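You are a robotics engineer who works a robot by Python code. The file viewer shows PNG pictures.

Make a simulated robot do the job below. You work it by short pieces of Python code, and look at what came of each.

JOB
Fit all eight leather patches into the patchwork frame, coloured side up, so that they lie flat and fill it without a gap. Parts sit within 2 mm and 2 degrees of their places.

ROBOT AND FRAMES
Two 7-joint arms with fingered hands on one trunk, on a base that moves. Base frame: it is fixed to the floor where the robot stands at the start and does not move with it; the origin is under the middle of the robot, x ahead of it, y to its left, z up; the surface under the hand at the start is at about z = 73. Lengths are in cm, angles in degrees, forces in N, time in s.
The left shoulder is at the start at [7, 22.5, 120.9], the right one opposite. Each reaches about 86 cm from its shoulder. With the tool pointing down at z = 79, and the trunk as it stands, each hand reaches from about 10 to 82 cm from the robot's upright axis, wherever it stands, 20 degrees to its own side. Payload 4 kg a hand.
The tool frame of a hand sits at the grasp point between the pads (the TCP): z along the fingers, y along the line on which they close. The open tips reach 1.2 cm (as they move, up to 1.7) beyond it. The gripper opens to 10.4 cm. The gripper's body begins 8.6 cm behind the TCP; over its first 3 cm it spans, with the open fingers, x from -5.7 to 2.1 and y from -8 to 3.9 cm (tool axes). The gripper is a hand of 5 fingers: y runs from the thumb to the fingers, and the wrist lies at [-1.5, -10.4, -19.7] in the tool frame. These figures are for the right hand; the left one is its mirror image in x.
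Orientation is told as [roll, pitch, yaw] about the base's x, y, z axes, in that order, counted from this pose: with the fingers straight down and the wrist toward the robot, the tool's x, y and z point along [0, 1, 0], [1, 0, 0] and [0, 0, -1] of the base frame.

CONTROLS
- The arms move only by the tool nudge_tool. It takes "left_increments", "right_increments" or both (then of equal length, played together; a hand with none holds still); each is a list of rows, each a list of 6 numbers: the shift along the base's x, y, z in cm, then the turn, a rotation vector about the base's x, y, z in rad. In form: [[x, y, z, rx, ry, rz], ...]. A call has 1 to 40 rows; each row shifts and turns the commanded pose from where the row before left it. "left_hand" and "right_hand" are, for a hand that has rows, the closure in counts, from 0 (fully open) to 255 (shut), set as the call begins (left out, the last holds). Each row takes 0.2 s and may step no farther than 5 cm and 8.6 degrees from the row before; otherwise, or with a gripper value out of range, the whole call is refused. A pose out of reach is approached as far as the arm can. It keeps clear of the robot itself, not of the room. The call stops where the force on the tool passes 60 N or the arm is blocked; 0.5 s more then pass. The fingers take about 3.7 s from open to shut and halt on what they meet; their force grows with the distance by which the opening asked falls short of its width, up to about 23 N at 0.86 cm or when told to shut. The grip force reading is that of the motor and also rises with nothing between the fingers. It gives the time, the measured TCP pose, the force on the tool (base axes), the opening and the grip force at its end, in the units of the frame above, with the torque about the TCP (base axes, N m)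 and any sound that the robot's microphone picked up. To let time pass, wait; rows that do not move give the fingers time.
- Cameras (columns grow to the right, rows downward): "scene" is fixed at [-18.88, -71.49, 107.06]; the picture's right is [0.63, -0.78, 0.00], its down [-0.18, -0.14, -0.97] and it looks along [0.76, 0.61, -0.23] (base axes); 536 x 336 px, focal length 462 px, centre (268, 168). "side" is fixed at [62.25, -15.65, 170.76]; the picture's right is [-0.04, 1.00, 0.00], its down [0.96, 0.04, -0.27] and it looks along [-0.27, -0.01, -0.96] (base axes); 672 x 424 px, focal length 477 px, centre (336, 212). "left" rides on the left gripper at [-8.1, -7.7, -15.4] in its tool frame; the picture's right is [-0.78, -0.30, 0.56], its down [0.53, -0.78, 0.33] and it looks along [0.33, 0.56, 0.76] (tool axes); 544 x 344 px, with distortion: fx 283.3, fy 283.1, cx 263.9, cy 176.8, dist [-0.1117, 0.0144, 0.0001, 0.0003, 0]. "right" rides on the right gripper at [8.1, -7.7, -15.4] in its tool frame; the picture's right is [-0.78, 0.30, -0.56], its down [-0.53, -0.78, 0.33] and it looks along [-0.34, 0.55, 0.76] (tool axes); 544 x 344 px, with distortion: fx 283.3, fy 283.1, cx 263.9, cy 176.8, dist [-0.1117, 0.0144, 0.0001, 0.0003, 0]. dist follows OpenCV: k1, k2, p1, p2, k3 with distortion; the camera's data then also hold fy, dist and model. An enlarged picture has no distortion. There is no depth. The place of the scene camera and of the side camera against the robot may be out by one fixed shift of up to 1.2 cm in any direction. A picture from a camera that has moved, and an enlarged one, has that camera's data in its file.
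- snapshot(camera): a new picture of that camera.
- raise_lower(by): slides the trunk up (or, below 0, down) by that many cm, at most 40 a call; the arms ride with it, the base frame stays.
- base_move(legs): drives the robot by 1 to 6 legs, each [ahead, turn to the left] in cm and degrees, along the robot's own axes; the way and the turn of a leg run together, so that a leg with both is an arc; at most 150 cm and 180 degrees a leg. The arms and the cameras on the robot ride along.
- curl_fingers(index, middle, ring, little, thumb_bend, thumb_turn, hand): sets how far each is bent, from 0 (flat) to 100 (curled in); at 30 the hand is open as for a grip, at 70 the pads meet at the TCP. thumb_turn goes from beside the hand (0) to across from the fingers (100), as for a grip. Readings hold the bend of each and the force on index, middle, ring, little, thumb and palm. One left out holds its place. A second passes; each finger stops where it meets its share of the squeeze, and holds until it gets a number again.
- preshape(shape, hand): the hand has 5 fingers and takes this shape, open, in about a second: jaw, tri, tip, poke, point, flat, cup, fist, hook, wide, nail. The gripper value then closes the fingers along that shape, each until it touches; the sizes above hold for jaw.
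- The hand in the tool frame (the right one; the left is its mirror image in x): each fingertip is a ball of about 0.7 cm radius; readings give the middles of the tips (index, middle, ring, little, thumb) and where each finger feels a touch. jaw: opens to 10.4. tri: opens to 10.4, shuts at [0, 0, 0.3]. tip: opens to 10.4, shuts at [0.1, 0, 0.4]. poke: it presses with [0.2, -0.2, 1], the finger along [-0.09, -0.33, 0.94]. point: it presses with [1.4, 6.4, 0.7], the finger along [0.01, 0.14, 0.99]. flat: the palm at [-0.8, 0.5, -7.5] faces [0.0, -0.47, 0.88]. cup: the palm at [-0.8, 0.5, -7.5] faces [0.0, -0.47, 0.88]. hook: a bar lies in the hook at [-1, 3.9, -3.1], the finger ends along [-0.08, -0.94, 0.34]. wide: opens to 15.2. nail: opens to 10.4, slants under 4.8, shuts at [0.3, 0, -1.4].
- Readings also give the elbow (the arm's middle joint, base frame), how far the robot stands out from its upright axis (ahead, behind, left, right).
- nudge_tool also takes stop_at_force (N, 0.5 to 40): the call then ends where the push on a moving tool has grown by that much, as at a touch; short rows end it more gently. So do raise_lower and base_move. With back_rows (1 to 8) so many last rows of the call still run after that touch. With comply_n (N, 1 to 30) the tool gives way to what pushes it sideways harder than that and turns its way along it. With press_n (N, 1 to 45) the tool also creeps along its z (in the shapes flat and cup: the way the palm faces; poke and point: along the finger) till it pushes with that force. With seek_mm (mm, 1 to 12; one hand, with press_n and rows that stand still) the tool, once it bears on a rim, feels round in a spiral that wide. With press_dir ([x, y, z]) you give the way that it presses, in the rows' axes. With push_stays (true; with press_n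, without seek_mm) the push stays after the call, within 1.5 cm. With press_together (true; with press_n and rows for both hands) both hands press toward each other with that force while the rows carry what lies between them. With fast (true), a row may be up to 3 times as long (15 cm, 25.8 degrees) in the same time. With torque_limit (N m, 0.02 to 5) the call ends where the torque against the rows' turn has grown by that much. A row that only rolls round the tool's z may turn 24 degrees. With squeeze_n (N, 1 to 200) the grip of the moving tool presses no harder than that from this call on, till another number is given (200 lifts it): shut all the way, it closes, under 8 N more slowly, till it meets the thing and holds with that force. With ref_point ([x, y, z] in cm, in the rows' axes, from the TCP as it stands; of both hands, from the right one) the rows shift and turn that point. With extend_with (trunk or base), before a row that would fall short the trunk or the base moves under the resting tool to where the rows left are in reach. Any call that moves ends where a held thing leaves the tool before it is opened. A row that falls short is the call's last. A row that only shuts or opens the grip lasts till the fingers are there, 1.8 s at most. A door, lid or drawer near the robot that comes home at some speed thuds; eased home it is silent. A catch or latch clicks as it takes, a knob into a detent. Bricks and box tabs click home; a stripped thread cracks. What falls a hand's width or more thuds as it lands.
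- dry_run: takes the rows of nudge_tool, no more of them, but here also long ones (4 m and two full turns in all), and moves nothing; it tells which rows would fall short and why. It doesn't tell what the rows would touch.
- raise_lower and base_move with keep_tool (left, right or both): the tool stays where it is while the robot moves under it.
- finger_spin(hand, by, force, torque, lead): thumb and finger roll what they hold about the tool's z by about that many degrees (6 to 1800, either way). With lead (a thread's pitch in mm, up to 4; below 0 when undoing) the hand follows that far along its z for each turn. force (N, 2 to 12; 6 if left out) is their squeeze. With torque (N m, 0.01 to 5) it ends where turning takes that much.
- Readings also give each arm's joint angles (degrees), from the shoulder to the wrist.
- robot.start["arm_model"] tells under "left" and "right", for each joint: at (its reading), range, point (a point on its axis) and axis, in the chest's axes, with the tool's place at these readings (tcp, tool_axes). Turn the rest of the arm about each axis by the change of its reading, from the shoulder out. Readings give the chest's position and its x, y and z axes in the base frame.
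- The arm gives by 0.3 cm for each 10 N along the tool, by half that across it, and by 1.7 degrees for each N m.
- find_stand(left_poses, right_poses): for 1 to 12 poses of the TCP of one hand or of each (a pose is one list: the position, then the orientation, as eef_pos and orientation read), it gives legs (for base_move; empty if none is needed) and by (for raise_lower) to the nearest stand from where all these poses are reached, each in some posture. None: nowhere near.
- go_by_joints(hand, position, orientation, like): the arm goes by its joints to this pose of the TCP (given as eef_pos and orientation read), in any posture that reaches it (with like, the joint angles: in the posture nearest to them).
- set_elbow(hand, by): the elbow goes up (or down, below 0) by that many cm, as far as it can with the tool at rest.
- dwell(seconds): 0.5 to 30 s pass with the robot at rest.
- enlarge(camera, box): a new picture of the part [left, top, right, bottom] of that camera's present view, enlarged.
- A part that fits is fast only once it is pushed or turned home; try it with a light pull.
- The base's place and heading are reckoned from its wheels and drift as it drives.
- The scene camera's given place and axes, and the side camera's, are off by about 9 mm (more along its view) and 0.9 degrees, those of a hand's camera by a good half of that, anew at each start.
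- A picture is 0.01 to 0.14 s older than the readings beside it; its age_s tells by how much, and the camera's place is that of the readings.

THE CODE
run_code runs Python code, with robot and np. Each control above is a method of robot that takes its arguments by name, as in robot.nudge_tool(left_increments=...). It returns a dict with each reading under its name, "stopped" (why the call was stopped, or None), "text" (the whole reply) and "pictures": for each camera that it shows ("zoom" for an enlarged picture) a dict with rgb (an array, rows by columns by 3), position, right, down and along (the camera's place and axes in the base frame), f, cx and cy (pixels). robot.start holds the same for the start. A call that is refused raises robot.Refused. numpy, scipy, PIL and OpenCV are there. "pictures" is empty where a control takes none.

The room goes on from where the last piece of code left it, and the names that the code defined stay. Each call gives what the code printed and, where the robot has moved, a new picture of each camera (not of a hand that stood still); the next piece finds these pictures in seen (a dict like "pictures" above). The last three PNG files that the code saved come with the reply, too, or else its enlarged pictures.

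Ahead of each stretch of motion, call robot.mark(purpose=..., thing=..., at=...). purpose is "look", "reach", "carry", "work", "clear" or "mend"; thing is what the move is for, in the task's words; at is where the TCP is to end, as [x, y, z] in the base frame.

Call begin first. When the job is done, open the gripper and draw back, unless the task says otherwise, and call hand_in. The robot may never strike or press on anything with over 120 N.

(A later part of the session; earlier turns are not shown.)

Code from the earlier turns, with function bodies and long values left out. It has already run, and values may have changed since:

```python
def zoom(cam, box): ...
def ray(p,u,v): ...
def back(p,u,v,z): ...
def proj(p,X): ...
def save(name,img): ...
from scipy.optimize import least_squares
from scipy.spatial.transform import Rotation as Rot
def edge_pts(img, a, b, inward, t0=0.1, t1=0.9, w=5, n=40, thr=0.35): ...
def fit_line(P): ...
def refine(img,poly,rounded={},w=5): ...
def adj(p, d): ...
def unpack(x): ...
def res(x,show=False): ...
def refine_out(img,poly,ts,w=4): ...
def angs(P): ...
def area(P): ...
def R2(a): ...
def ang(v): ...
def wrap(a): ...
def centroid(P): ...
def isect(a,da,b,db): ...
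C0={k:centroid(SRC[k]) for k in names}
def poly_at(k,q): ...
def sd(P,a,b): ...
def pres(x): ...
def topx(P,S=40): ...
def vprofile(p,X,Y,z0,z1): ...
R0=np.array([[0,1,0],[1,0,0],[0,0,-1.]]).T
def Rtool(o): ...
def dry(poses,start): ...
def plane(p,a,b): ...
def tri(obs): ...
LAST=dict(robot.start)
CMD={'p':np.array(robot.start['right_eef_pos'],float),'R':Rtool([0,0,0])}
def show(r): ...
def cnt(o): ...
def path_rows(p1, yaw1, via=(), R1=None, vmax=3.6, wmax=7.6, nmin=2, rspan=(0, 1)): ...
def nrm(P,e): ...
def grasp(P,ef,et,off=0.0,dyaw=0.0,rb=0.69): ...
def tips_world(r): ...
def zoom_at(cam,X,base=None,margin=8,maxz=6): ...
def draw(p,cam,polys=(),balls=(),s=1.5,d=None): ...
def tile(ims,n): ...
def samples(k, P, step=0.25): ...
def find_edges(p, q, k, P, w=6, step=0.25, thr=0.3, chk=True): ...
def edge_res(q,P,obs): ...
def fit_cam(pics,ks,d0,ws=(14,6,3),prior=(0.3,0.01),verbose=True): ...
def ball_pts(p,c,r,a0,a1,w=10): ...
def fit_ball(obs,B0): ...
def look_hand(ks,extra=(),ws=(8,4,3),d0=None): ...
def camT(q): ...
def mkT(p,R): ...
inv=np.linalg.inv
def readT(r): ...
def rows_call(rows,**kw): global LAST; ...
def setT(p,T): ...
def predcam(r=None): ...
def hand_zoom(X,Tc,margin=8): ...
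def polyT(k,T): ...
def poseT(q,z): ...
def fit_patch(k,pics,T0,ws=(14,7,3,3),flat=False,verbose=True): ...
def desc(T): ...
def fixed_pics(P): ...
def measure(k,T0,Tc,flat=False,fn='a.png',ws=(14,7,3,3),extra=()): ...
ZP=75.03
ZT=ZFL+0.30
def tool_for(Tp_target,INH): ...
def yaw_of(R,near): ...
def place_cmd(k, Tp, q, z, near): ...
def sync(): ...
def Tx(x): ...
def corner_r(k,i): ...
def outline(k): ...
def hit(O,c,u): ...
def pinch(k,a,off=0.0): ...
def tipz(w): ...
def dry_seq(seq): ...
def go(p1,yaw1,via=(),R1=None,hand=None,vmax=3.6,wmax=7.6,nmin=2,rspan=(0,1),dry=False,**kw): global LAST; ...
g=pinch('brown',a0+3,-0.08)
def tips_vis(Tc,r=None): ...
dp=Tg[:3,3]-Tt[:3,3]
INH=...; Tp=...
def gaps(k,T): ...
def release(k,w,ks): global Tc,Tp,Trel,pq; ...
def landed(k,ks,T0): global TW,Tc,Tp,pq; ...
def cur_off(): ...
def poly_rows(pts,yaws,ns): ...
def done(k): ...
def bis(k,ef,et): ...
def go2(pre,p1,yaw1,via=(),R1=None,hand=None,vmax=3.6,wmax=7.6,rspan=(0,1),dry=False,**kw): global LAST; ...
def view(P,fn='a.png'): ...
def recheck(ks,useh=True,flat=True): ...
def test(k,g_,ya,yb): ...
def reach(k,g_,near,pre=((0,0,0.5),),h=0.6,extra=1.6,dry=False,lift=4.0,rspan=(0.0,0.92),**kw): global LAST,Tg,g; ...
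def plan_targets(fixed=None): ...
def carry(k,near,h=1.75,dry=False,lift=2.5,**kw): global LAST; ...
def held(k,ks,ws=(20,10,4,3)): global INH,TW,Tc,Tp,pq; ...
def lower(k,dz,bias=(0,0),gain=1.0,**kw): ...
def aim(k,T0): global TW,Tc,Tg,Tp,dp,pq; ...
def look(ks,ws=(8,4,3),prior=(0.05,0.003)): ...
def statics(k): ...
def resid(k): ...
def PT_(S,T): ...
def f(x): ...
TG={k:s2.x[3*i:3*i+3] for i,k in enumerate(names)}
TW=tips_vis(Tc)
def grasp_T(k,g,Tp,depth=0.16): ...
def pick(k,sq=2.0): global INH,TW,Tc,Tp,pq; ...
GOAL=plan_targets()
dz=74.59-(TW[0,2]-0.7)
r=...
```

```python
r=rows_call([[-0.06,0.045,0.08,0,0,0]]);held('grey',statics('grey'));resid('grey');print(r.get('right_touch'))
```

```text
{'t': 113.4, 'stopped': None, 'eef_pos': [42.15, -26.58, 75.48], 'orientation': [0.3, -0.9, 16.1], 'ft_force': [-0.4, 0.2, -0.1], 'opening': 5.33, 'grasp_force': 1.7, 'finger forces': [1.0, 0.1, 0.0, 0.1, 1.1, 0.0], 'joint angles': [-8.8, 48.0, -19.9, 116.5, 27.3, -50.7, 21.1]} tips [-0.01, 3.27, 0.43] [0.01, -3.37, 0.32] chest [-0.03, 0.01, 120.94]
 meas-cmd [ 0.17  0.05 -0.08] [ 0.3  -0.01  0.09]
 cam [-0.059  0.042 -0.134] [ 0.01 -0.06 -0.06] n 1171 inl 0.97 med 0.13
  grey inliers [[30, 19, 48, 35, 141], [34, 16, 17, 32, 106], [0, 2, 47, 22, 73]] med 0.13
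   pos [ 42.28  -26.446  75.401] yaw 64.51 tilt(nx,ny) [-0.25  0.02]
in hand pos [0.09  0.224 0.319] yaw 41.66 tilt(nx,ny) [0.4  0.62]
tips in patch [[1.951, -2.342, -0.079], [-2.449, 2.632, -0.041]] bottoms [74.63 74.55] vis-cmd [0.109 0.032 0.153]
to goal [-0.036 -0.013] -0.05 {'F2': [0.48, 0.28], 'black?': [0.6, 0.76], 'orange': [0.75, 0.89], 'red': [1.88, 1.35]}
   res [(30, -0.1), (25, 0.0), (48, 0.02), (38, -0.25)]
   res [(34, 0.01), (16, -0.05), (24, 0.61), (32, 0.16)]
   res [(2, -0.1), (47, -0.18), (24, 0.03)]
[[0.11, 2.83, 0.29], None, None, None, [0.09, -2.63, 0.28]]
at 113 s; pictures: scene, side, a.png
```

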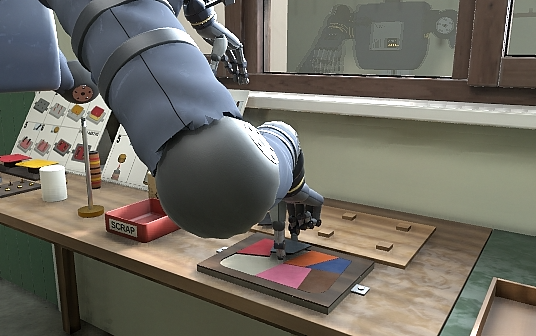

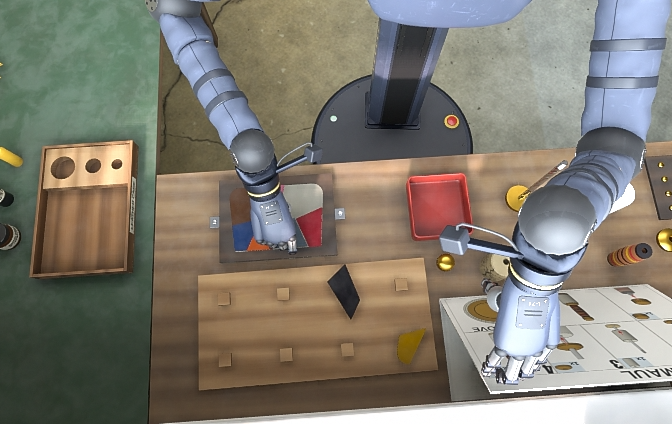

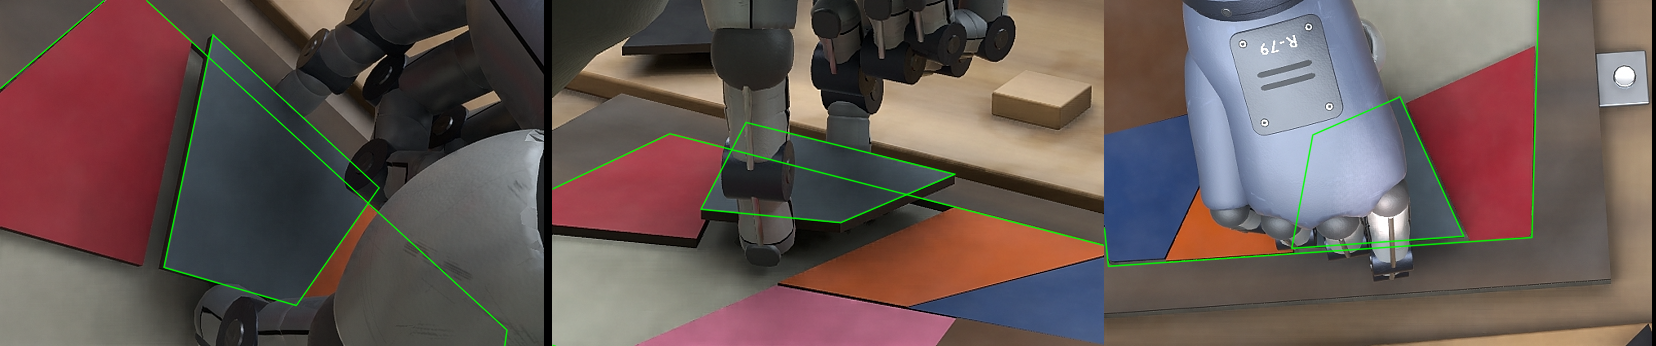

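```python
release('grey',g['w'],statics('grey'))
done('grey');recheck(['red','orange'])
```

```text
{'t': 114.6, 'stopped': None, 'eef_pos': [42.15, -26.57, 75.49], 'orientation': [0.3, -0.9, 16.1], 'ft_force': [0.6, -0.2, -0.2], 'opening': 6.61, 'grasp_force': 0.1, 'finger forces': [0.0, 0.0, 0.0, 0.0, 0.0, 0.1], 'joint angles': [-8.8, 48.0, -19.9, 116.5, 27.3, -50.7, 21.1]} tips [0.03, 3.87, 0.35] [0.04, -3.97, 0.3] chest [-0.03, 0.01, 120.94]
 meas-cmd [ 0.17  0.06 -0.07] [ 0.3  -0.01  0.09]
 cam [-0.087  0.05  -0.128] [ 0.02  0.03 -0.08] n 1259 inl 0.98 med 0.14
  grey inliers [[35, 29, 48, 49, 164], [35, 17, 22, 42, 117], [1, 3, 46, 24, 75]] med 0.08
   pos [ 42.254 -26.427  74.434] yaw 64.76 tilt(nx,ny) [-0.05  0.01]
to target [-0.024  0.082] -0.42 corner z [74.44 74.43 74.43 74.43]
gaps mm {'F2': [0.89, 0.37], 'black?': [0.34, 0.67], 'orange': [0.83, 1.19], 'red': [1.42, 1.18]}
shift in tool axes [ 0.026 -0.033  0.967] turn 0.25
  red inliers [[60, 14, 47, 44, 166], [60, 10, 23, 44, 138], [60, 14, 48, 44, 166]] med 0.13
   pos [ 40.208 -21.854  74.435] yaw -100.06 tilt(nx,ny) [0. 0.]
  orange inliers [[1, 9, 38, 6, 54], [53, 27, 53, 38, 172], [22, 0, 0, 36, 58]] med 0.12
   pos [ 42.04  -31.479  74.435] yaw 119.27 tilt(nx,ny) [0. 0.]
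red err mm [0.62 0.14] deg 0.62  {'F1': [1.05, 0.2], 'F2': [0.25, -0.02], 'grey': [1.44, 1.23], 'yellow?': [0.8, 1.47]}
orange err mm [ 0.18 -1.02] deg -0.08  {'F2': [0.67, 0.75], 'grey': [0.73, 1.12], 'black?': [1.62, 1.65], 'blue': [0.52, 0.81], 'pink': [1.81, 1.71]}
at 115 s; pictures: scene, right, side, a.png
```

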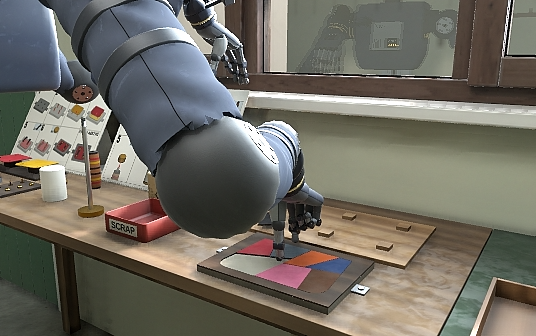

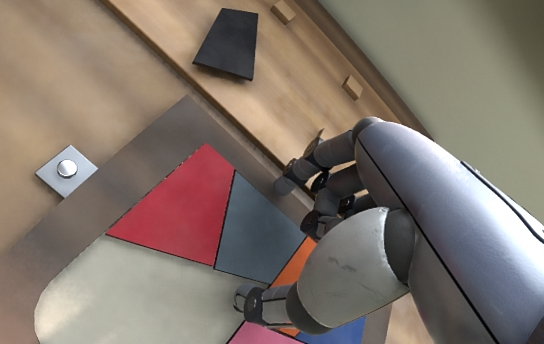

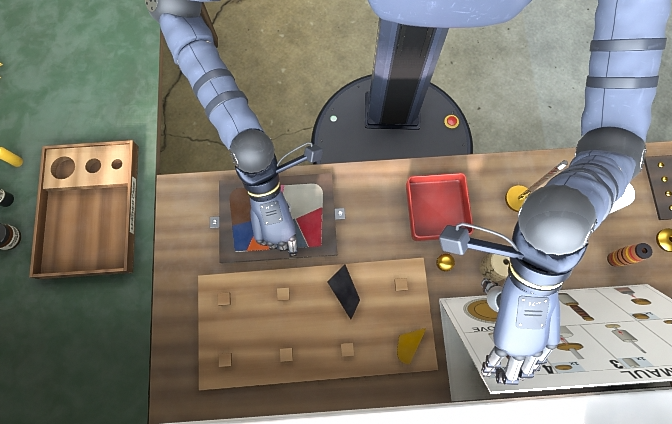

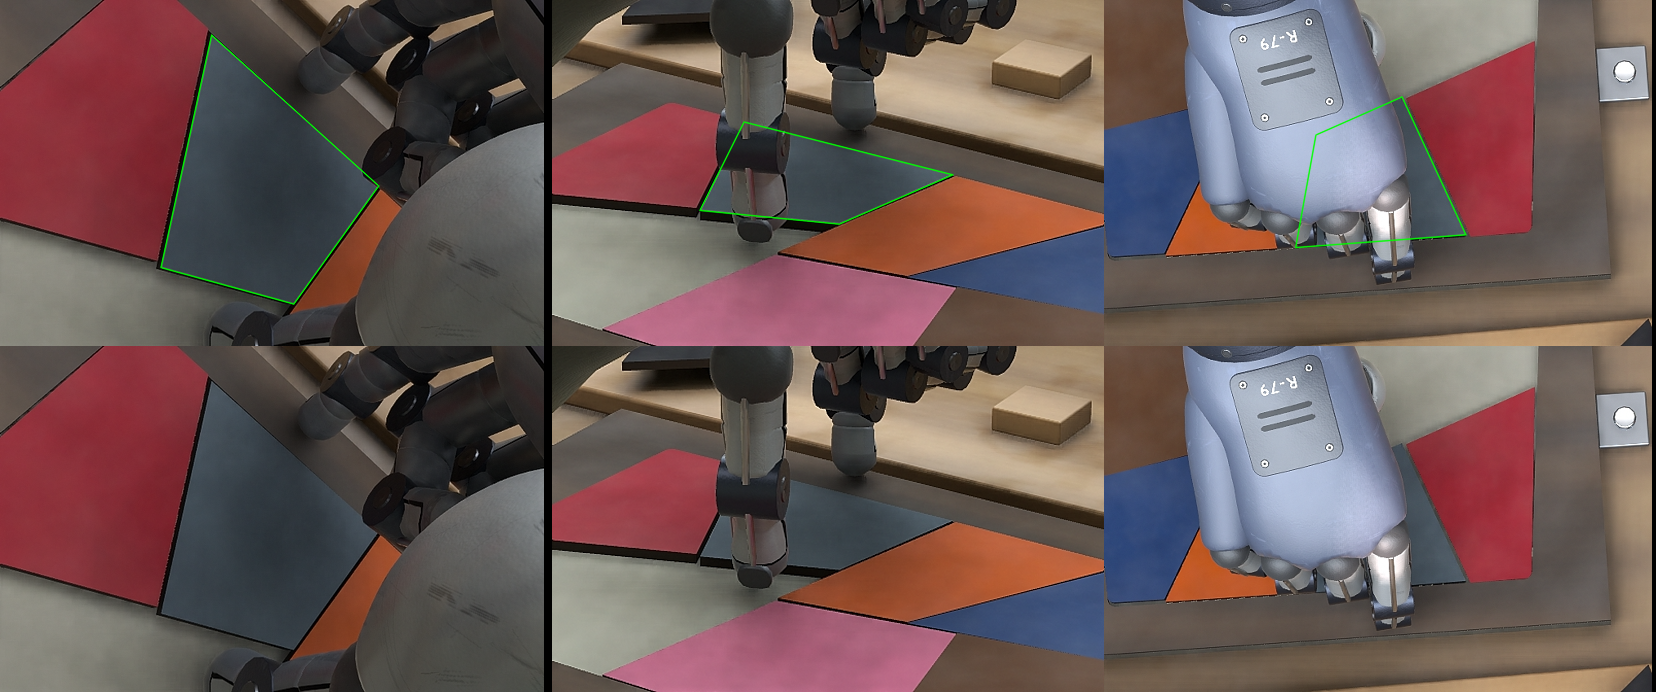

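```python
AM=robot.start['arm_model']['right']
def fk(q):
    T=np.eye(4);pts=[]
    for i in range(7):
        a=np.array(AM['axis'][i]);p=np.array(AM['point'][i]);pts.append((T@np.r_[p,1])[:3])
        R=Rot.from_rotvec(a/np.linalg.norm(a)*np.radians(q[i]-AM['at'][i])).as_matrix();T=T@mkT(p-R@p,R)
    return T@mkT(AM['tcp'],np.array(AM['tool_axes']).T),np.array(pts)
print(fk(LAST['right_joint angles'])[0][:3,3]+LAST['chest position'],LAST['right_eef_pos'])
def ik(T,dz,j2,q0):
    def f(q):
        M,_=fk(q);return np.r_[M[:3,3]+[0,0,120.95+dz]-T[:3,3],20*Rot.from_matrix(M[:3,:3]@T[:3,:3].T).as_rotvec(),0.3*(q[1]-j2)]
    s=least_squares(f,q0);return s.x,s.cost
gy=pinch('yellow',bis('yellow',1,3))
for lean in(0,8):
  B=grasp_T('yellow',dict(gy,lean=lean),poseT(TG['yellow'],ZT+1.8))
  for dz in(0,6,12):
    for j2 in(0,10,25,45):
        q,c=ik(B,dz,j2,[0,j2,-30,115,-30,-110,100]);print(lean,dz,j2,np.round(q),round(c,3),np.round(fk(q)[1][3]+[0,0,120.95+dz],1))
test('yellow',gy,73,-98);test('yellow',dict(gy,lean=8),73,-98);test('yellow',dict(gy,lean=-6),73,-98)
A=grasp_T('yellow',gy,poseT([*C0['yellow'],0],ZP));B=grasp_T('yellow',gy,poseT(TG['yellow'],ZT+1.0))
def pose6(T): return [*T[:3,3].tolist(),*Rot.from_matrix(T[:3,:3]@R0.T).as_euler('xyz',degrees=True).tolist()]
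print(robot.find_stand(right_poses=[pose6(A),pose6(B)])['text'])
```

```text
[ 41.91689378 -26.54300891  75.45186635] [42.15, -26.57, 75.49]
0 0 0 [  -5.    0.  -22.  113.  -42. -122.  101.] 0.0 [  6.1 -21.8  87.9]
0 0 10 [   0.   10.  -30.  113.  -28. -129.  113.] 0.0 [  8.7 -27.2  88.3]
0 0 25 [  13.   25.  -48.  113.    2. -133.  139.] 0.0 [ 15.  -35.1  91.5]
0 0 45 [  48.   40.  -90.  116.   46. -116.  176.] 1.853 [ 26.6 -42.2 103. ]
0 6 0 [  -7.   -0.  -21.  104.  -39. -113.  108.] 0.0 [  5.  -21.8  94. ]
0 6 10 [  -2.   10.  -31.  104.  -25. -119.  119.] 0.0 [  7.7 -27.2  94.3]
0 6 25 [  12.   25.  -52.  104.    3. -123.  143.] 0.0 [ 14.4 -35.   97.3]
0 6 45 [  41.   38.  -90.  107.   39. -109.  173.] 3.325 [ 24.9 -41.3 106.6]
0 12 0 [  -6.   -0.  -20.   92.  -36. -104.  115.] 0.0 [  5.2 -21.8 100. ]
0 12 10 [  -1.   10.  -32.   92.  -23. -110.  126.] 0.0 [  7.9 -27.2 100.2]
0 12 25 [  15.   25.  -59.   92.    7. -113.  150.] 0.0 [ 15.8 -34.9 103.6]
0 12 45 [  36.   36.  -90.   98.   33. -101.  170.] 6.075 [ 23.5 -40.2 110.4]
8 0 0 [  -0.   -0.  -20.  109.  -39. -128.   96.] 0.0 [  8.7 -21.8  88. ]
8 0 10 [   4.   10.  -29.  109.  -23. -134.  109.] 0.0 [ 11.2 -27.2  88.5]
8 0 25 [  17.   25.  -48.  109.   11. -136.  138.] 0.0 [ 17.2 -35.1  92.1]
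8 0 45 [  50.   40.  -90.  112.   54. -115.  171.] 2.152 [ 27.5 -42.  103.9]
8 6 0 [  -2.    0.  -20.   99.  -35. -119.  103.] 0.0 [  7.7 -21.8  93.9]
8 6 10 [   3.   10.  -30.   99.  -20. -124.  115.] 0.0 [ 10.2 -27.2  94.4]
8 6 25 [  16.   25.  -53.   99.   12. -125.  141.] 0.0 [ 16.8 -35.   98. ]
8 6 45 [  44.   38.  -90.  104.   47. -108.  168.] 3.865 [ 26.  -41.1 107.3]
8 12 0 [  -2.    0.  -20.   88.  -32. -109.  110.] 0.0 [  7.9 -21.8  99.9]
8 12 10 [   3.   10.  -32.   88.  -17. -114.  122.] 0.0 [ 10.5 -27.2 100.4]
8 12 25 [  20.   25.  -62.   88.   17. -114.  147.] 0.0 [ 18.4 -34.8 104.5]
8 12 45 [  39.   35.  -90.   95.   41. -101.  165.] 6.954 [ 24.6 -39.9 111.1]
yellow 0 73 -98 wrist [ 61.5 -12.8  94.7] (20, "right hand would fall short: row 17, 18 (row 17: the arm would meet the robot's body; short by 0.4 cm and 2.0 degrees; another posture of the arm reaches the last pose; with extend_with the robot looks for a place from which the rows are in reach)")
yellow 8 73 -98 wrist [ 58.8 -12.   94.7] (20, 'right hand would fall short: row 17, 18 (row 17: joint 6, 7 at its end (1 is at the shoulder); short by 0.7 cm and 3.0 degrees; another posture of the arm reaches the last pose; with extend_with the robot looks for a place from which the rows are in reach)')
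yellow -6 73 -98 wrist [ 63.4 -13.4  94.4] (20, 'every row is in reach')
legs: [[0.0, 26.6], [16.77, 0.0], [0.0, -26.6]]
by: 0.0
at 115 s; pictures: scene, side
```

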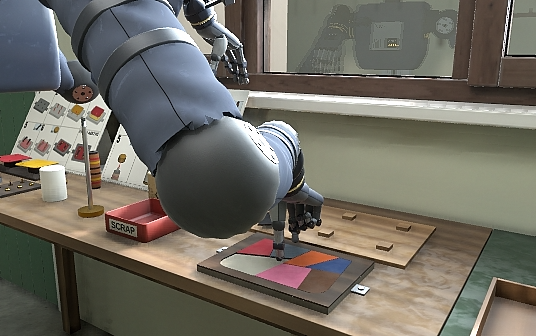

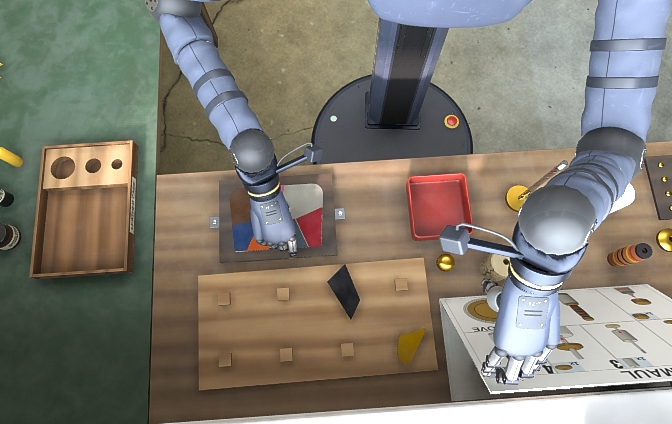

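```python
gy=dict(pinch('yellow',bis('yellow',1,3),0.07),lean=-4);print(gy)
DEPTH=0.14
kw=dict(pre=[[0,0,0.6]],lift=3.0,rspan=(0,0.85))
chk=reach('yellow',gy,73,dry=True,**kw);print(chk)
if 'every' in chk[1]:
    reach('yellow',gy,73,**kw)
    recheck(['grey','red','orange','pink'],useh=False)
```

```text
{'bf': array([0.52875101, 2.28834778]), 'bt': array([-0.99469453, -2.71294186]), 'v': array([0.29139162, 0.95660385]), 'mid': array([-0.21840218, -0.16446685]), 'w': np.float64(3.808172191720728), 'yaw': np.float64(73.0587115955602), 'af': np.float64(-8.715294305895668), 'at': np.float64(8.715294305895668), 'mf': np.float64(3.527592506375922), 'mt': np.float64(1.0875987431283916), 'lean': -4}
(15, 'every row is in reach')
{'t': 117.9, 'stopped': None, 'eef_pos': [63.05, -1.91, 75.59], 'orientation': [4.3, -1.0, 73.1], 'ft_force': [0.4, 0.4, -0.7], 'opening': 5.39, 'grasp_force': 0.1, 'finger forces': [0.1, 0.0, 0.1, 0.1, 0.1, 0.0], 'joint angles': [53.0, 3.4, -45.4, 35.3, 73.1, -61.7, -62.4]} tips [0.01, 3.42, 0.47] [0.06, -3.49, 0.37] chest [-0.03, 0.03, 120.94]
 cam [ 0.053 -0.179  0.075] [0.11 0.04 0.12] n 175 inl 1.0 med 0.08
  yellow inliers [[40, 54, 0, 19, 113], [35, 31, 0, 6, 82], [28, 15, 0, 0, 43]] med 0.13
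   pos [63.269 -2.011 75.03 ] yaw -0.04 tilt(nx,ny) [0. 0.]
tips in patch [[0.844, 3.562, 0.398], [-1.207, -3.038, 0.363]] left [-0.028 -0.288 -0.574]
  grey inliers [[35, 29, 48, 52, 164], [25, 21, 3, 39, 101]] med 0.12
   pos [ 42.258 -26.423  74.435] yaw 64.82 tilt(nx,ny) [0. 0.]
  red inliers [[60, 14, 48, 44, 166], [0, 0, 0, 0, 0]] med 0.11
   pos [ 40.212 -21.853  74.435] yaw -99.97 tilt(nx,ny) [0. 0.]
  orange inliers [[53, 27, 53, 38, 172], [53, 26, 54, 39, 172]] med 0.12
   pos [ 42.04  -31.486  74.435] yaw 119.31 tilt(nx,ny) [0. 0.]
  pink inliers [[56, 46, 37, 53, 192], [48, 19, 37, 53, 158]] med 0.1
   pos [ 34.691 -31.769  74.435] yaw 29.30 tilt(nx,ny) [0. 0.]
grey err mm [ 0.28 -0.78] deg 0.48  {'F2': [0.89, 0.29], 'black?': [0.35, 0.73], 'orange': [0.83, 1.24], 'red': [1.44, 1.19]}
red err mm [0.66 0.15] deg 0.71  {'F1': [1.11, 0.12], 'F2': [0.24, -0.08], 'grey': [1.44, 1.19], 'yellow?': [0.79, 1.54]}
orange err mm [ 0.18 -1.09] deg -0.04  {'F2': [0.69, 0.73], 'grey': [0.83, 1.24], 'black?': [1.72, 1.73], 'blue': [0.44, 0.79], 'pink': [1.75, 1.69]}
pink err mm [-0.73 -1.58] deg -0.02  {'F0': [-0.16, -0.12], 'brown': [-0.08, -0.02], 'black?': [2.29, 2.33], 'orange': [1.75, 1.69], 'blue': [0.97, 0.88]}
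at 118 s; pictures: scene, right, side, a.png
```

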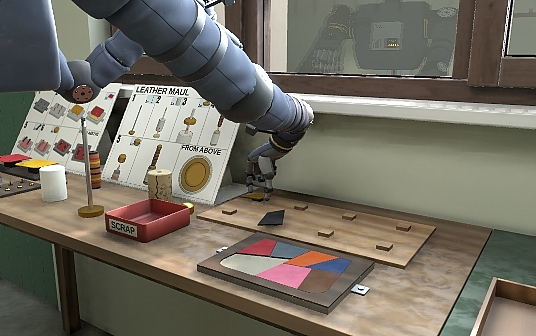

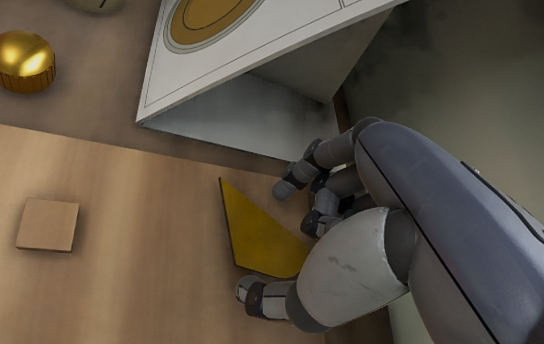

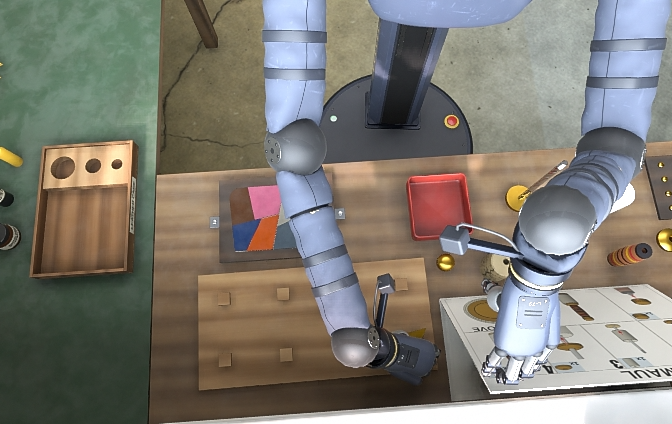

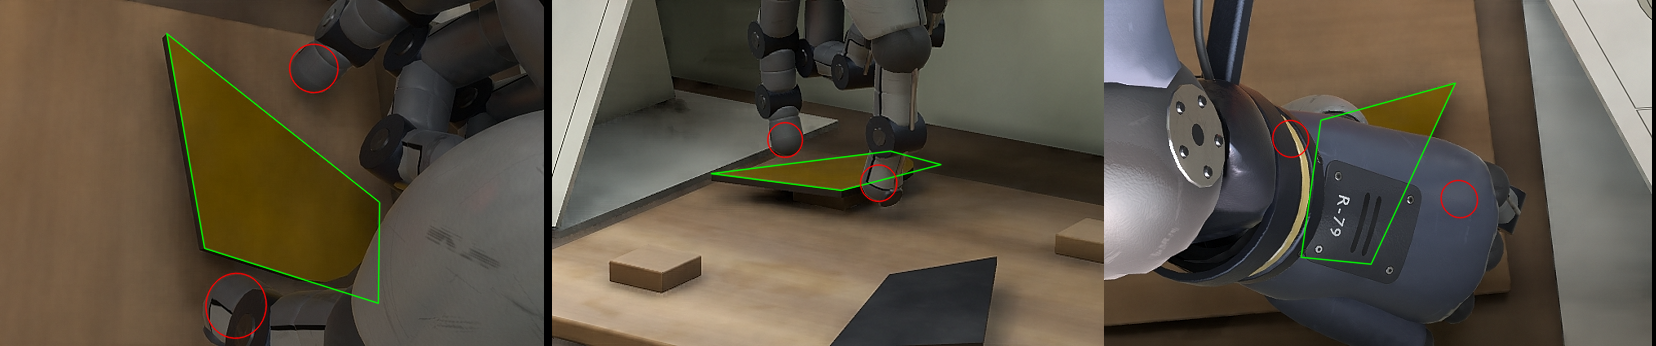

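```python
DEPTH=0.11;dp[2]+=0.035
print(pick('yellow'))
GOAL=plan_targets()
for k in GOAL: print(k,np.round(GOAL[k]-TG[k],3),gaps(k,poseT(GOAL[k],ZT)))
```

```text
{'t': 118.7, 'stopped': None, 'eef_pos': [63.02, -2.12, 75.12], 'orientation': [4.2, -1.0, 73.1], 'ft_force': [0.0, -0.1, 0.1], 'opening': 5.39, 'grasp_force': 0.1, 'finger forces': [0.0, 0.1, 0.0, 0.0, 0.0, 0.0], 'joint angles': [52.8, 3.3, -45.2, 34.4, 73.3, -61.3, -63.6]} tips [0.01, 3.42, 0.47] [0.06, -3.49, 0.37] chest [-0.02, 0.03, 120.94]
 rows 3 meas-cmd [0.06 0.14 0.01] [-0.14  0.25  0.13]
 cam [-0.041 -0.066  0.11 ] [0.11 0.09 0.11] n 177 inl 0.95 med 0.09
  yellow inliers [[40, 48, 0, 19, 112], [35, 42, 0, 9, 90], [31, 15, 0, 0, 46]] med 0.13
   pos [63.27 -2.01 75.03] yaw -0.03 tilt(nx,ny) [0. 0.]
tips in patch [[0.792, 3.263, -0.181], [-1.261, -3.336, -0.218]] left [0.027 0.011 0.036]
{'t': 120.3, 'stopped': None, 'eef_pos': [63.03, -2.12, 75.15], 'orientation': [4.2, -1.0, 73.1], 'ft_force': [0.0, 0.2, 0.2], 'opening': 3.53, 'grasp_force': 1.7, 'finger forces': [2.1, 0.1, 0.0, 0.0, 2.2, 0.0], 'joint angles': [52.8, 3.3, -45.2, 34.4, 73.3, -61.3, -63.5]} tips [0.02, 2.34, 0.38] [0.03, -2.67, 0.37] chest [-0.02, 0.02, 120.94]
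 meas-cmd [0.07 0.14 0.04] [-0.14  0.25  0.13]
[[0.09, 1.78, 0.43], None, None, None, [0.07, -2.03, 0.29]] [-0.14, 0.26, 0.01]
  yellow inliers [[40, 42, 0, 11, 105], [35, 38, 0, 3, 79], [30, 16, 0, 0, 47]] med 0.21
   pos [63.218 -2.047 75.066] yaw -0.18 tilt(nx,ny) [-0.02  0.29]
  yellow inliers [[36, 38, 0, 3, 80], [31, 16, 0, 0, 47]] med 0.07
   pos [63.244 -2.033 75.057] yaw 0.19 tilt(nx,ny) [0.1  0.01]
 cam [ 0.018 -0.003 -0.01 ] [ 0.01  0.01 -0.09] n 106 inl 0.93 med 0.09
  yellow inliers [[40, 38, 0, 11, 99], [36, 38, 0, 3, 80], [31, 16, 0, 0, 47]] med 0.07
   pos [63.241 -2.033 75.057] yaw 0.17 tilt(nx,ny) [0.13 0.  ]
in hand pos [-0.127  0.035  0.205] yaw 162.92 tilt(nx,ny) [4.04 1.18]
tips in patch [[0.525, 2.253, -0.117], [-0.953, -2.534, -0.209]]
True
black [ 0.011 -0.086  0.031] {'F0': [0.77, 0.79], 'grey': [0.64, 0.99], 'orange': [0.9, 0.92], 'pink': [1.43, 1.5], 'yellow?': [1.42, 1.52]}
yellow [ 0.035 -0.055  0.11 ] {'F0': [1.0, 0.94], 'F1': [1.41, 1.26], 'black?': [0.3, 0.22], 'red': [0.75, 1.4]}
at 120 s; pictures: scene, right, side, a.png
```

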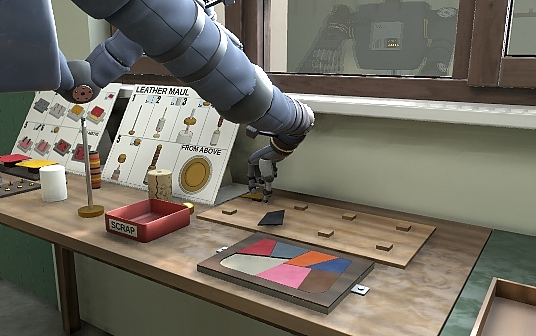

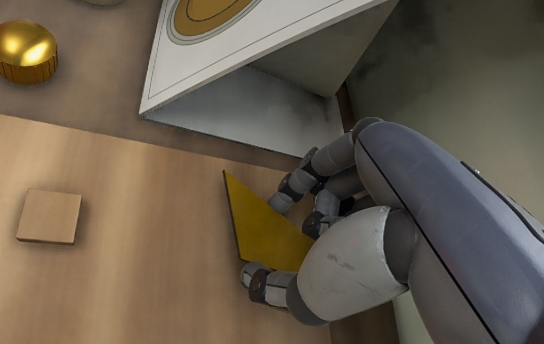

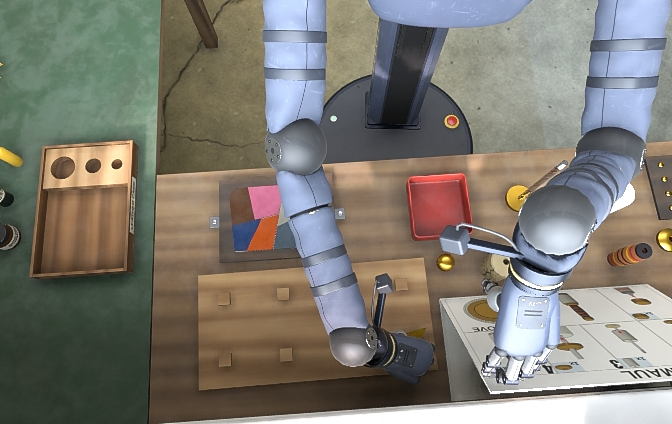

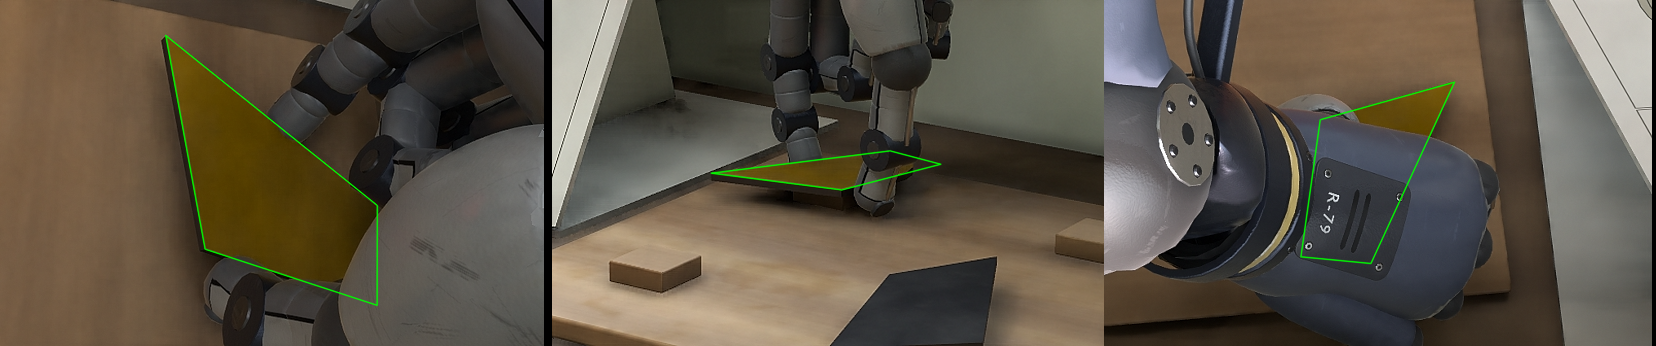

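```python
GOAL['yellow']=GOAL['yellow']+[-0.028,0.0,0.05];print(gaps('yellow',poseT(GOAL['yellow'],ZT)))
OFFP=np.array([0.06,-0.03,0.13])
Tt=mkT(-OFFP,np.eye(3))@poseT(GOAL['yellow'],ZT+1.95)@inv(INH);p1=Tt[:3,3];y1=yaw_of(Tt[:3,:3],-98)
robot.mark(purpose='carry',thing='yellow leather patch',at=[float(p1[0]),float(p1[1]),float(p1[2]-0.8)])
r=robot.raise_lower(by=6.5);LAST=r;show(r);CMD['p']=CMD['p']+[0,0,6.5]
assert not r['stopped'] and r['right_opening']>3.2
rows,p,R=path_rows(p1+[0,0,1.0],y1,[CMD['p']+[-6,-6,0],p1+[0,0,5],p1+[0,0,2.6]],Tt[:3,:3],3.3,7.9,2,(0.02,0.97));rows+=[[0,0,-0.7,0,0,0],[0,0,-0.3,0,0,0]]
chk=robot.dry_run(right_increments=rows+[[0,0,-0.9,0,0,0]])['text'];print(len(rows),chk)
if 'every row' in chk:
    r=robot.nudge_tool(right_increments=rows,squeeze_n=1.5);CMD.update(p=p1,R=R,yaw=y1);LAST=r;show(r)
    if r['stopped']: sync();raise RuntimeError(r['stopped'])
    held('yellow',statics('yellow'));resid('yellow')
```

```text
{'F0': [0.73, 0.64], 'F1': [1.44, 1.24], 'black?': [0.26, 0.11], 'red': [1.01, 1.61]}
{'t': 121.7, 'stopped': None, 'eef_pos': [62.98, -2.14, 81.54], 'orientation': [4.2, -1.0, 73.1], 'ft_force': [-0.4, -0.3, -0.5], 'opening': 3.53, 'grasp_force': 2.2, 'finger forces': [2.3, 0.0, 0.1, 0.1, 2.2, 0.0], 'joint angles': [52.9, 3.4, -45.7, 34.4, 73.8, -61.1, -63.4]} tips [0.02, 2.34, 0.38] [0.03, -2.67, 0.37] chest [0.07, 0.06, 127.41]
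27 every row is in reach
right fingertips at the last pose, as now bent (base frame): [[33.9, -24.2, 75.2], [33.1, -21.3, 80.5], [31.4, -20.7, 81.2], [30.3, -20.5, 81.7], [34.5, -19.2, 75.2]]
{'t': 127.4, 'stopped': None, 'eef_pos': [34.0, -21.89, 76.45], 'orientation': [4.2, -1.2, -97.4], 'ft_force': [-0.1, -0.7, -0.2], 'opening': 3.47, 'grasp_force': 1.9, 'finger forces': [2.0, 0.0, 0.1, 0.1, 2.1, 0.0], 'joint angles': [-9.1, 0.1, -21.2, 104.5, -40.3, -108.7, 111.2]} tips [0.02, 2.34, 0.38] [0.03, -2.67, 0.37] chest [0.04, 0.05, 127.45]
 cam [-0.062 -0.09  -0.022] [-0.    0.17 -0.04] n 2415 inl 0.96 med 0.13
  yellow inliers [[40, 44, 0, 8, 108], [20, 34, 0, 13, 74], [40, 35, 0, 6, 92]] med 0.19
   pos [ 33.988 -22.04   76.427] yaw -170.33 tilt(nx,ny) [0.53 1.09]
in hand pos [-0.155  0.042  0.253] yaw 162.83 tilt(nx,ny) [4.43 0.12]
tips in patch [[0.5, 2.25, -0.109], [-0.984, -2.535, -0.108]] bottoms [75.66 75.46] vis-cmd [ 0.026 -0.018  0.221]
to goal [ 0.059 -0.006] -0.24 {'F0': [0.16, -0.05], 'F1': [1.52, 1.1], 'black?': [0.37, -0.12], 'red': [1.56, 1.91]}
   res [(40, -0.14), (55, 0.13), (13, 0.04)]
   res [(21, -0.13), (34, 0.04), (19, 0.04)]
   res [(40, 0.25), (41, -0.47), (11, 0.4)]
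at 127 s; pictures: scene, right, left, side, a.png
```

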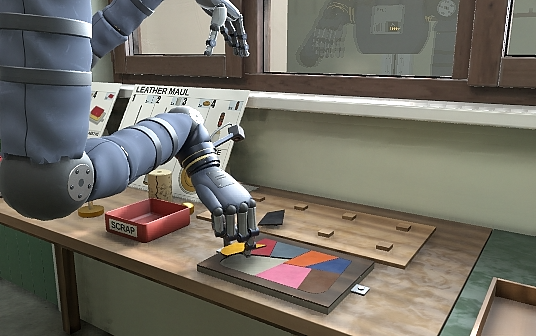

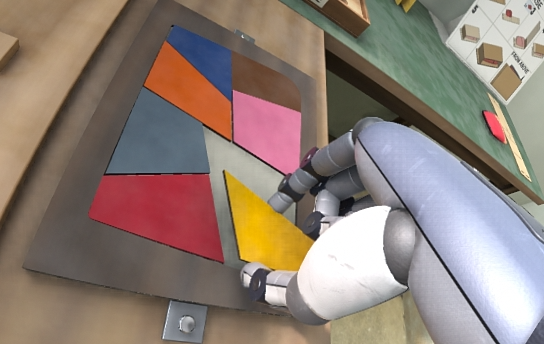

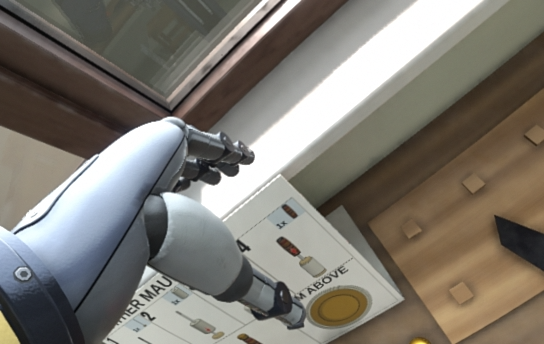

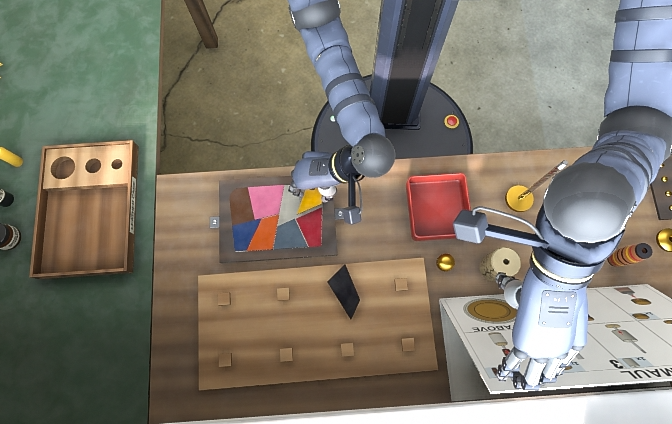

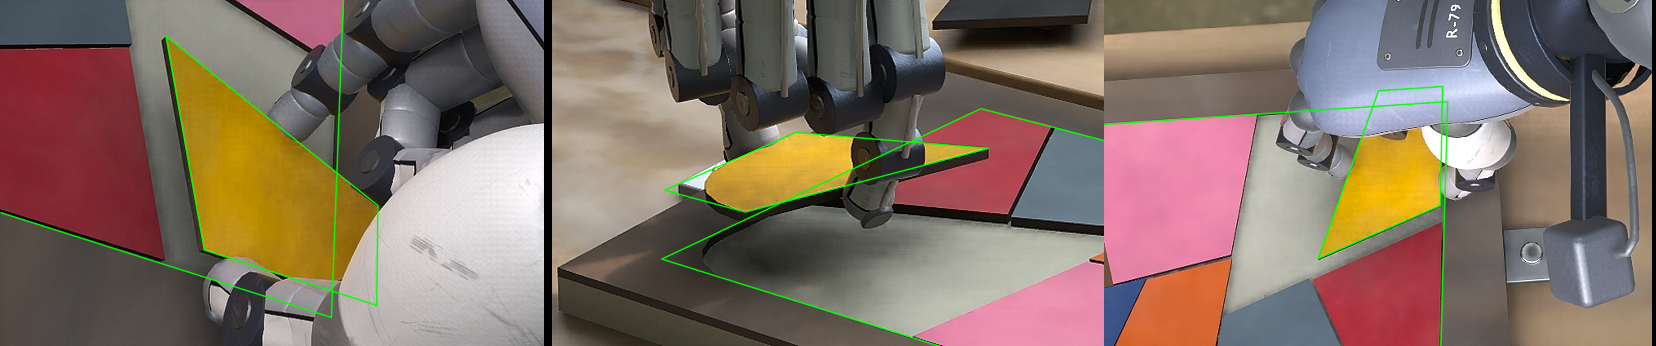

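```python
r=lower('yellow',-0.48,gain=0.8);held('yellow',statics('yellow'))
dz=74.65-(TW[1,2]-0.8)
r=lower('yellow',max(dz,-0.42),gain=0.7);held('yellow',statics('yellow'));resid('yellow');print(r.get('right_touch'))
```

```text
{'t': 128.3, 'stopped': None, 'eef_pos': [34.16, -21.91, 75.97], 'orientation': [4.3, -1.0, -97.4], 'ft_force': [-0.6, -0.3, 0.5], 'opening': 3.47, 'grasp_force': 1.1, 'finger forces': [2.1, 0.0, 0.0, 0.1, 2.0, 0.0], 'joint angles': [-9.3, 0.0, -21.1, 103.8, -40.2, -107.8, 111.8]} tips [0.02, 2.34, 0.38] [0.03, -2.67, 0.37] chest [0.04, 0.05, 127.45]
 rows 3 meas-cmd [ 0.01  0.09 -0.02] [ 0.15 -0.27  0.42]
 cam [ 0.113  0.016 -0.018] [-0.    0.04  0.07] n 2389 inl 0.97 med 0.13
  yellow inliers [[40, 46, 0, 9, 108], [17, 35, 0, 14, 73], [40, 36, 0, 6, 88]] med 0.07
   pos [ 34.011 -21.988  75.988] yaw -170.35 tilt(nx,ny) [0.11 0.73]
in hand pos [-0.139  0.033  0.232] yaw 162.83 tilt(nx,ny) [4.32 0.29]
tips in patch [[0.517, 2.256, -0.124], [-0.967, -2.529, -0.139]] bottoms [75.19 75.01] vis-cmd [-0.015  0.03   0.241]
to goal [ 0.036 -0.059] -0.22 {'F0': [0.44, 0.25], 'F1': [0.99, 0.59], 'black?': [0.92, 0.46], 'red': [1.11, 1.49]}
{'t': 129.1, 'stopped': None, 'eef_pos': [34.08, -21.84, 75.57], 'orientation': [4.2, -1.0, -98.0], 'ft_force': [-0.3, -0.1, 0.4], 'opening': 3.47, 'grasp_force': 2.2, 'finger forces': [2.0, 0.0, 0.0, 0.0, 2.0, 0.1], 'joint angles': [-9.2, -0.2, -20.8, 102.8, -40.2, -107.3, 112.4]} tips [0.02, 2.34, 0.38] [0.03, -2.67, 0.37] chest [0.04, 0.05, 127.45]
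 rows 3 meas-cmd [-0.1   0.2  -0.05] [ 0.16 -0.18 -0.02]
 cam [ 0.035 -0.012  0.033] [ 0.09 -0.05  0.02] n 2369 inl 0.98 med 0.14
  yellow inliers [[40, 45, 0, 9, 108], [14, 34, 0, 14, 69], [40, 37, 0, 6, 93]] med 0.08
   pos [ 34.021 -21.975  75.519] yaw -170.81 tilt(nx,ny) [0.17 0.76]
in hand pos [-0.139  0.03   0.227] yaw 162.82 tilt(nx,ny) [4.33 0.28]
tips in patch [[0.519, 2.259, -0.129], [-0.966, -2.526, -0.143]] bottoms [74.72 74.54] vis-cmd [-0.031  0.08   0.131]
to goal [ 0.027 -0.072] 0.25 {'F0': [0.52, 0.55], 'F1': [0.56, 0.6], 'black?': [0.67, 0.85], 'red': [0.88, 1.71]}
   res [(40, 0.01), (55, 0.18), (13, 0.09)]
   res [(16, -0.05), (34, 0.04), (19, -0.01)]
   res [(40, 0.01), (42, -0.21), (11, 0.48)]
[[0.08, 1.66, 0.44], None, None, None, [0.08, -2.02, 0.29]]
at 129 s; pictures: scene, right, side, a.png
```

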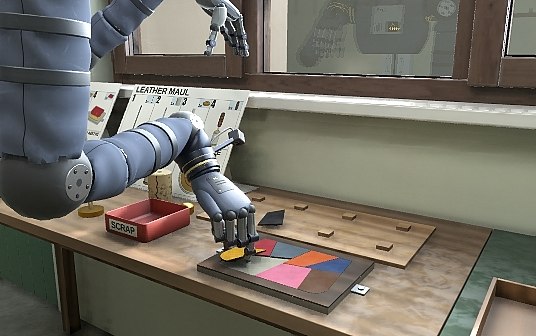

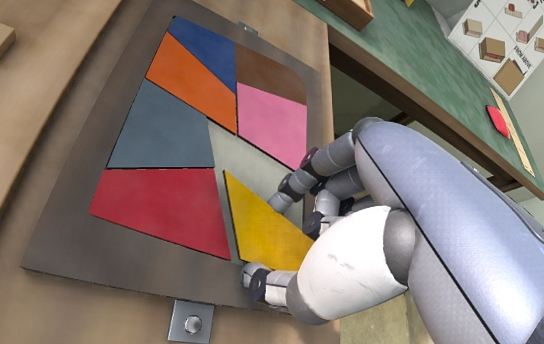

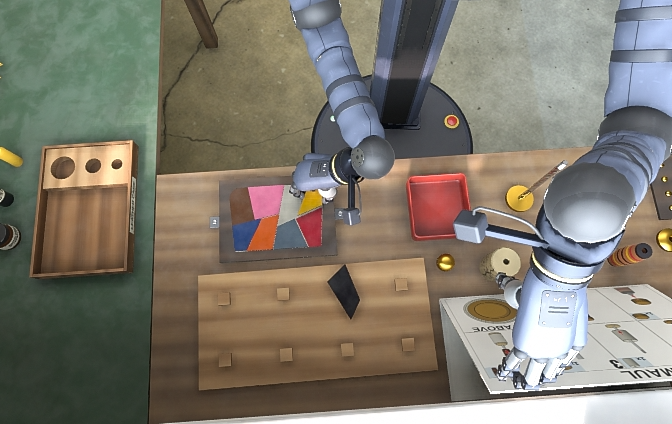

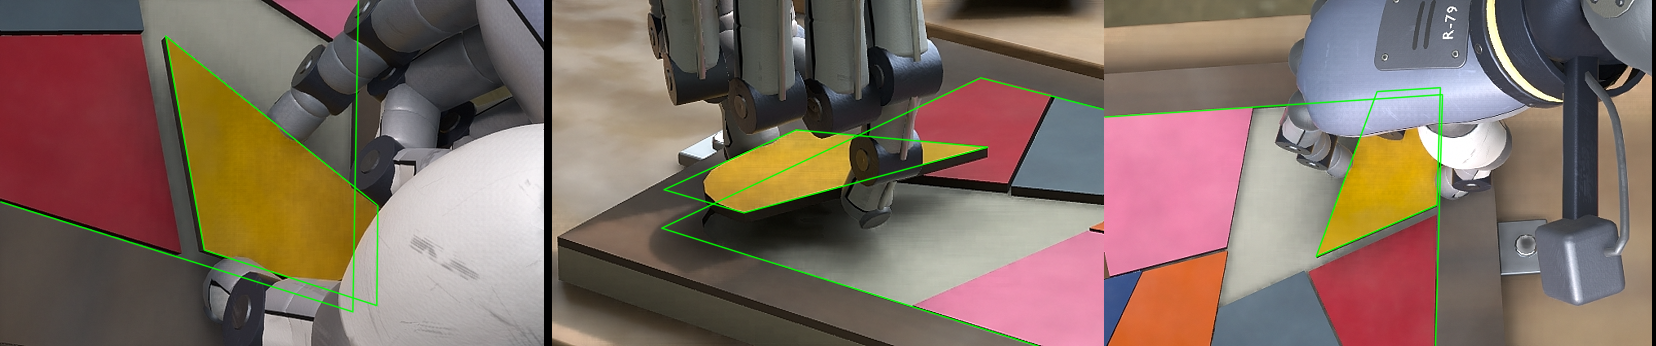

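```python
r=rows_call([[0.0,-0.04,0.04,0,0,0]]);held('yellow',statics('yellow'))
G=gaps('yellow',Tp)
if min(G['F0'])>0.3 and 0.55<min(G['F1'])<1.9 and min(G['red'])>0.75:
    release('yellow',g['w']+0.15,statics('yellow'))
    done('yellow');recheck(['red','grey'])
```

```text
{'t': 129.6, 'stopped': None, 'eef_pos': [34.2, -21.98, 75.63], 'orientation': [4.2, -1.0, -98.0], 'ft_force': [0.6, 0.9, 0.5], 'opening': 3.47, 'grasp_force': 1.0, 'finger forces': [2.0, 0.0, 0.1, 0.0, 2.0, 0.1], 'joint angles': [-9.1, -0.2, -20.7, 102.9, -40.2, -107.3, 112.3]} tips [0.02, 2.34, 0.38] [0.03, -2.67, 0.37] chest [0.04, 0.05, 127.45]
 meas-cmd [ 0.02  0.1  -0.03] [ 0.16 -0.18 -0.02]
 cam [ 0.088  0.056 -0.014] [ 0.09 -0.08  0.05] n 2367 inl 0.98 med 0.14
  yellow inliers [[40, 46, 0, 9, 108], [16, 34, 0, 14, 71], [40, 35, 0, 7, 88]] med 0.12
   pos [ 34.088 -22.034  75.601] yaw -170.80 tilt(nx,ny) [0.12 0.81]
in hand pos [-0.15   0.024  0.235] yaw 162.80 tilt(nx,ny) [4.32 0.23]
tips in patch [[0.511, 2.266, -0.123], [-0.976, -2.518, -0.132]] bottoms [74.81 74.63] vis-cmd [0.045 0.055 0.182]
to goal [-0.04  -0.013] 0.24 {'F0': [1.12, 1.15], 'F1': [1.17, 1.19], 'black?': [0.31, 0.47], 'red': [0.55, 1.37]}
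at 130 s; pictures: scene, side, a.png
```

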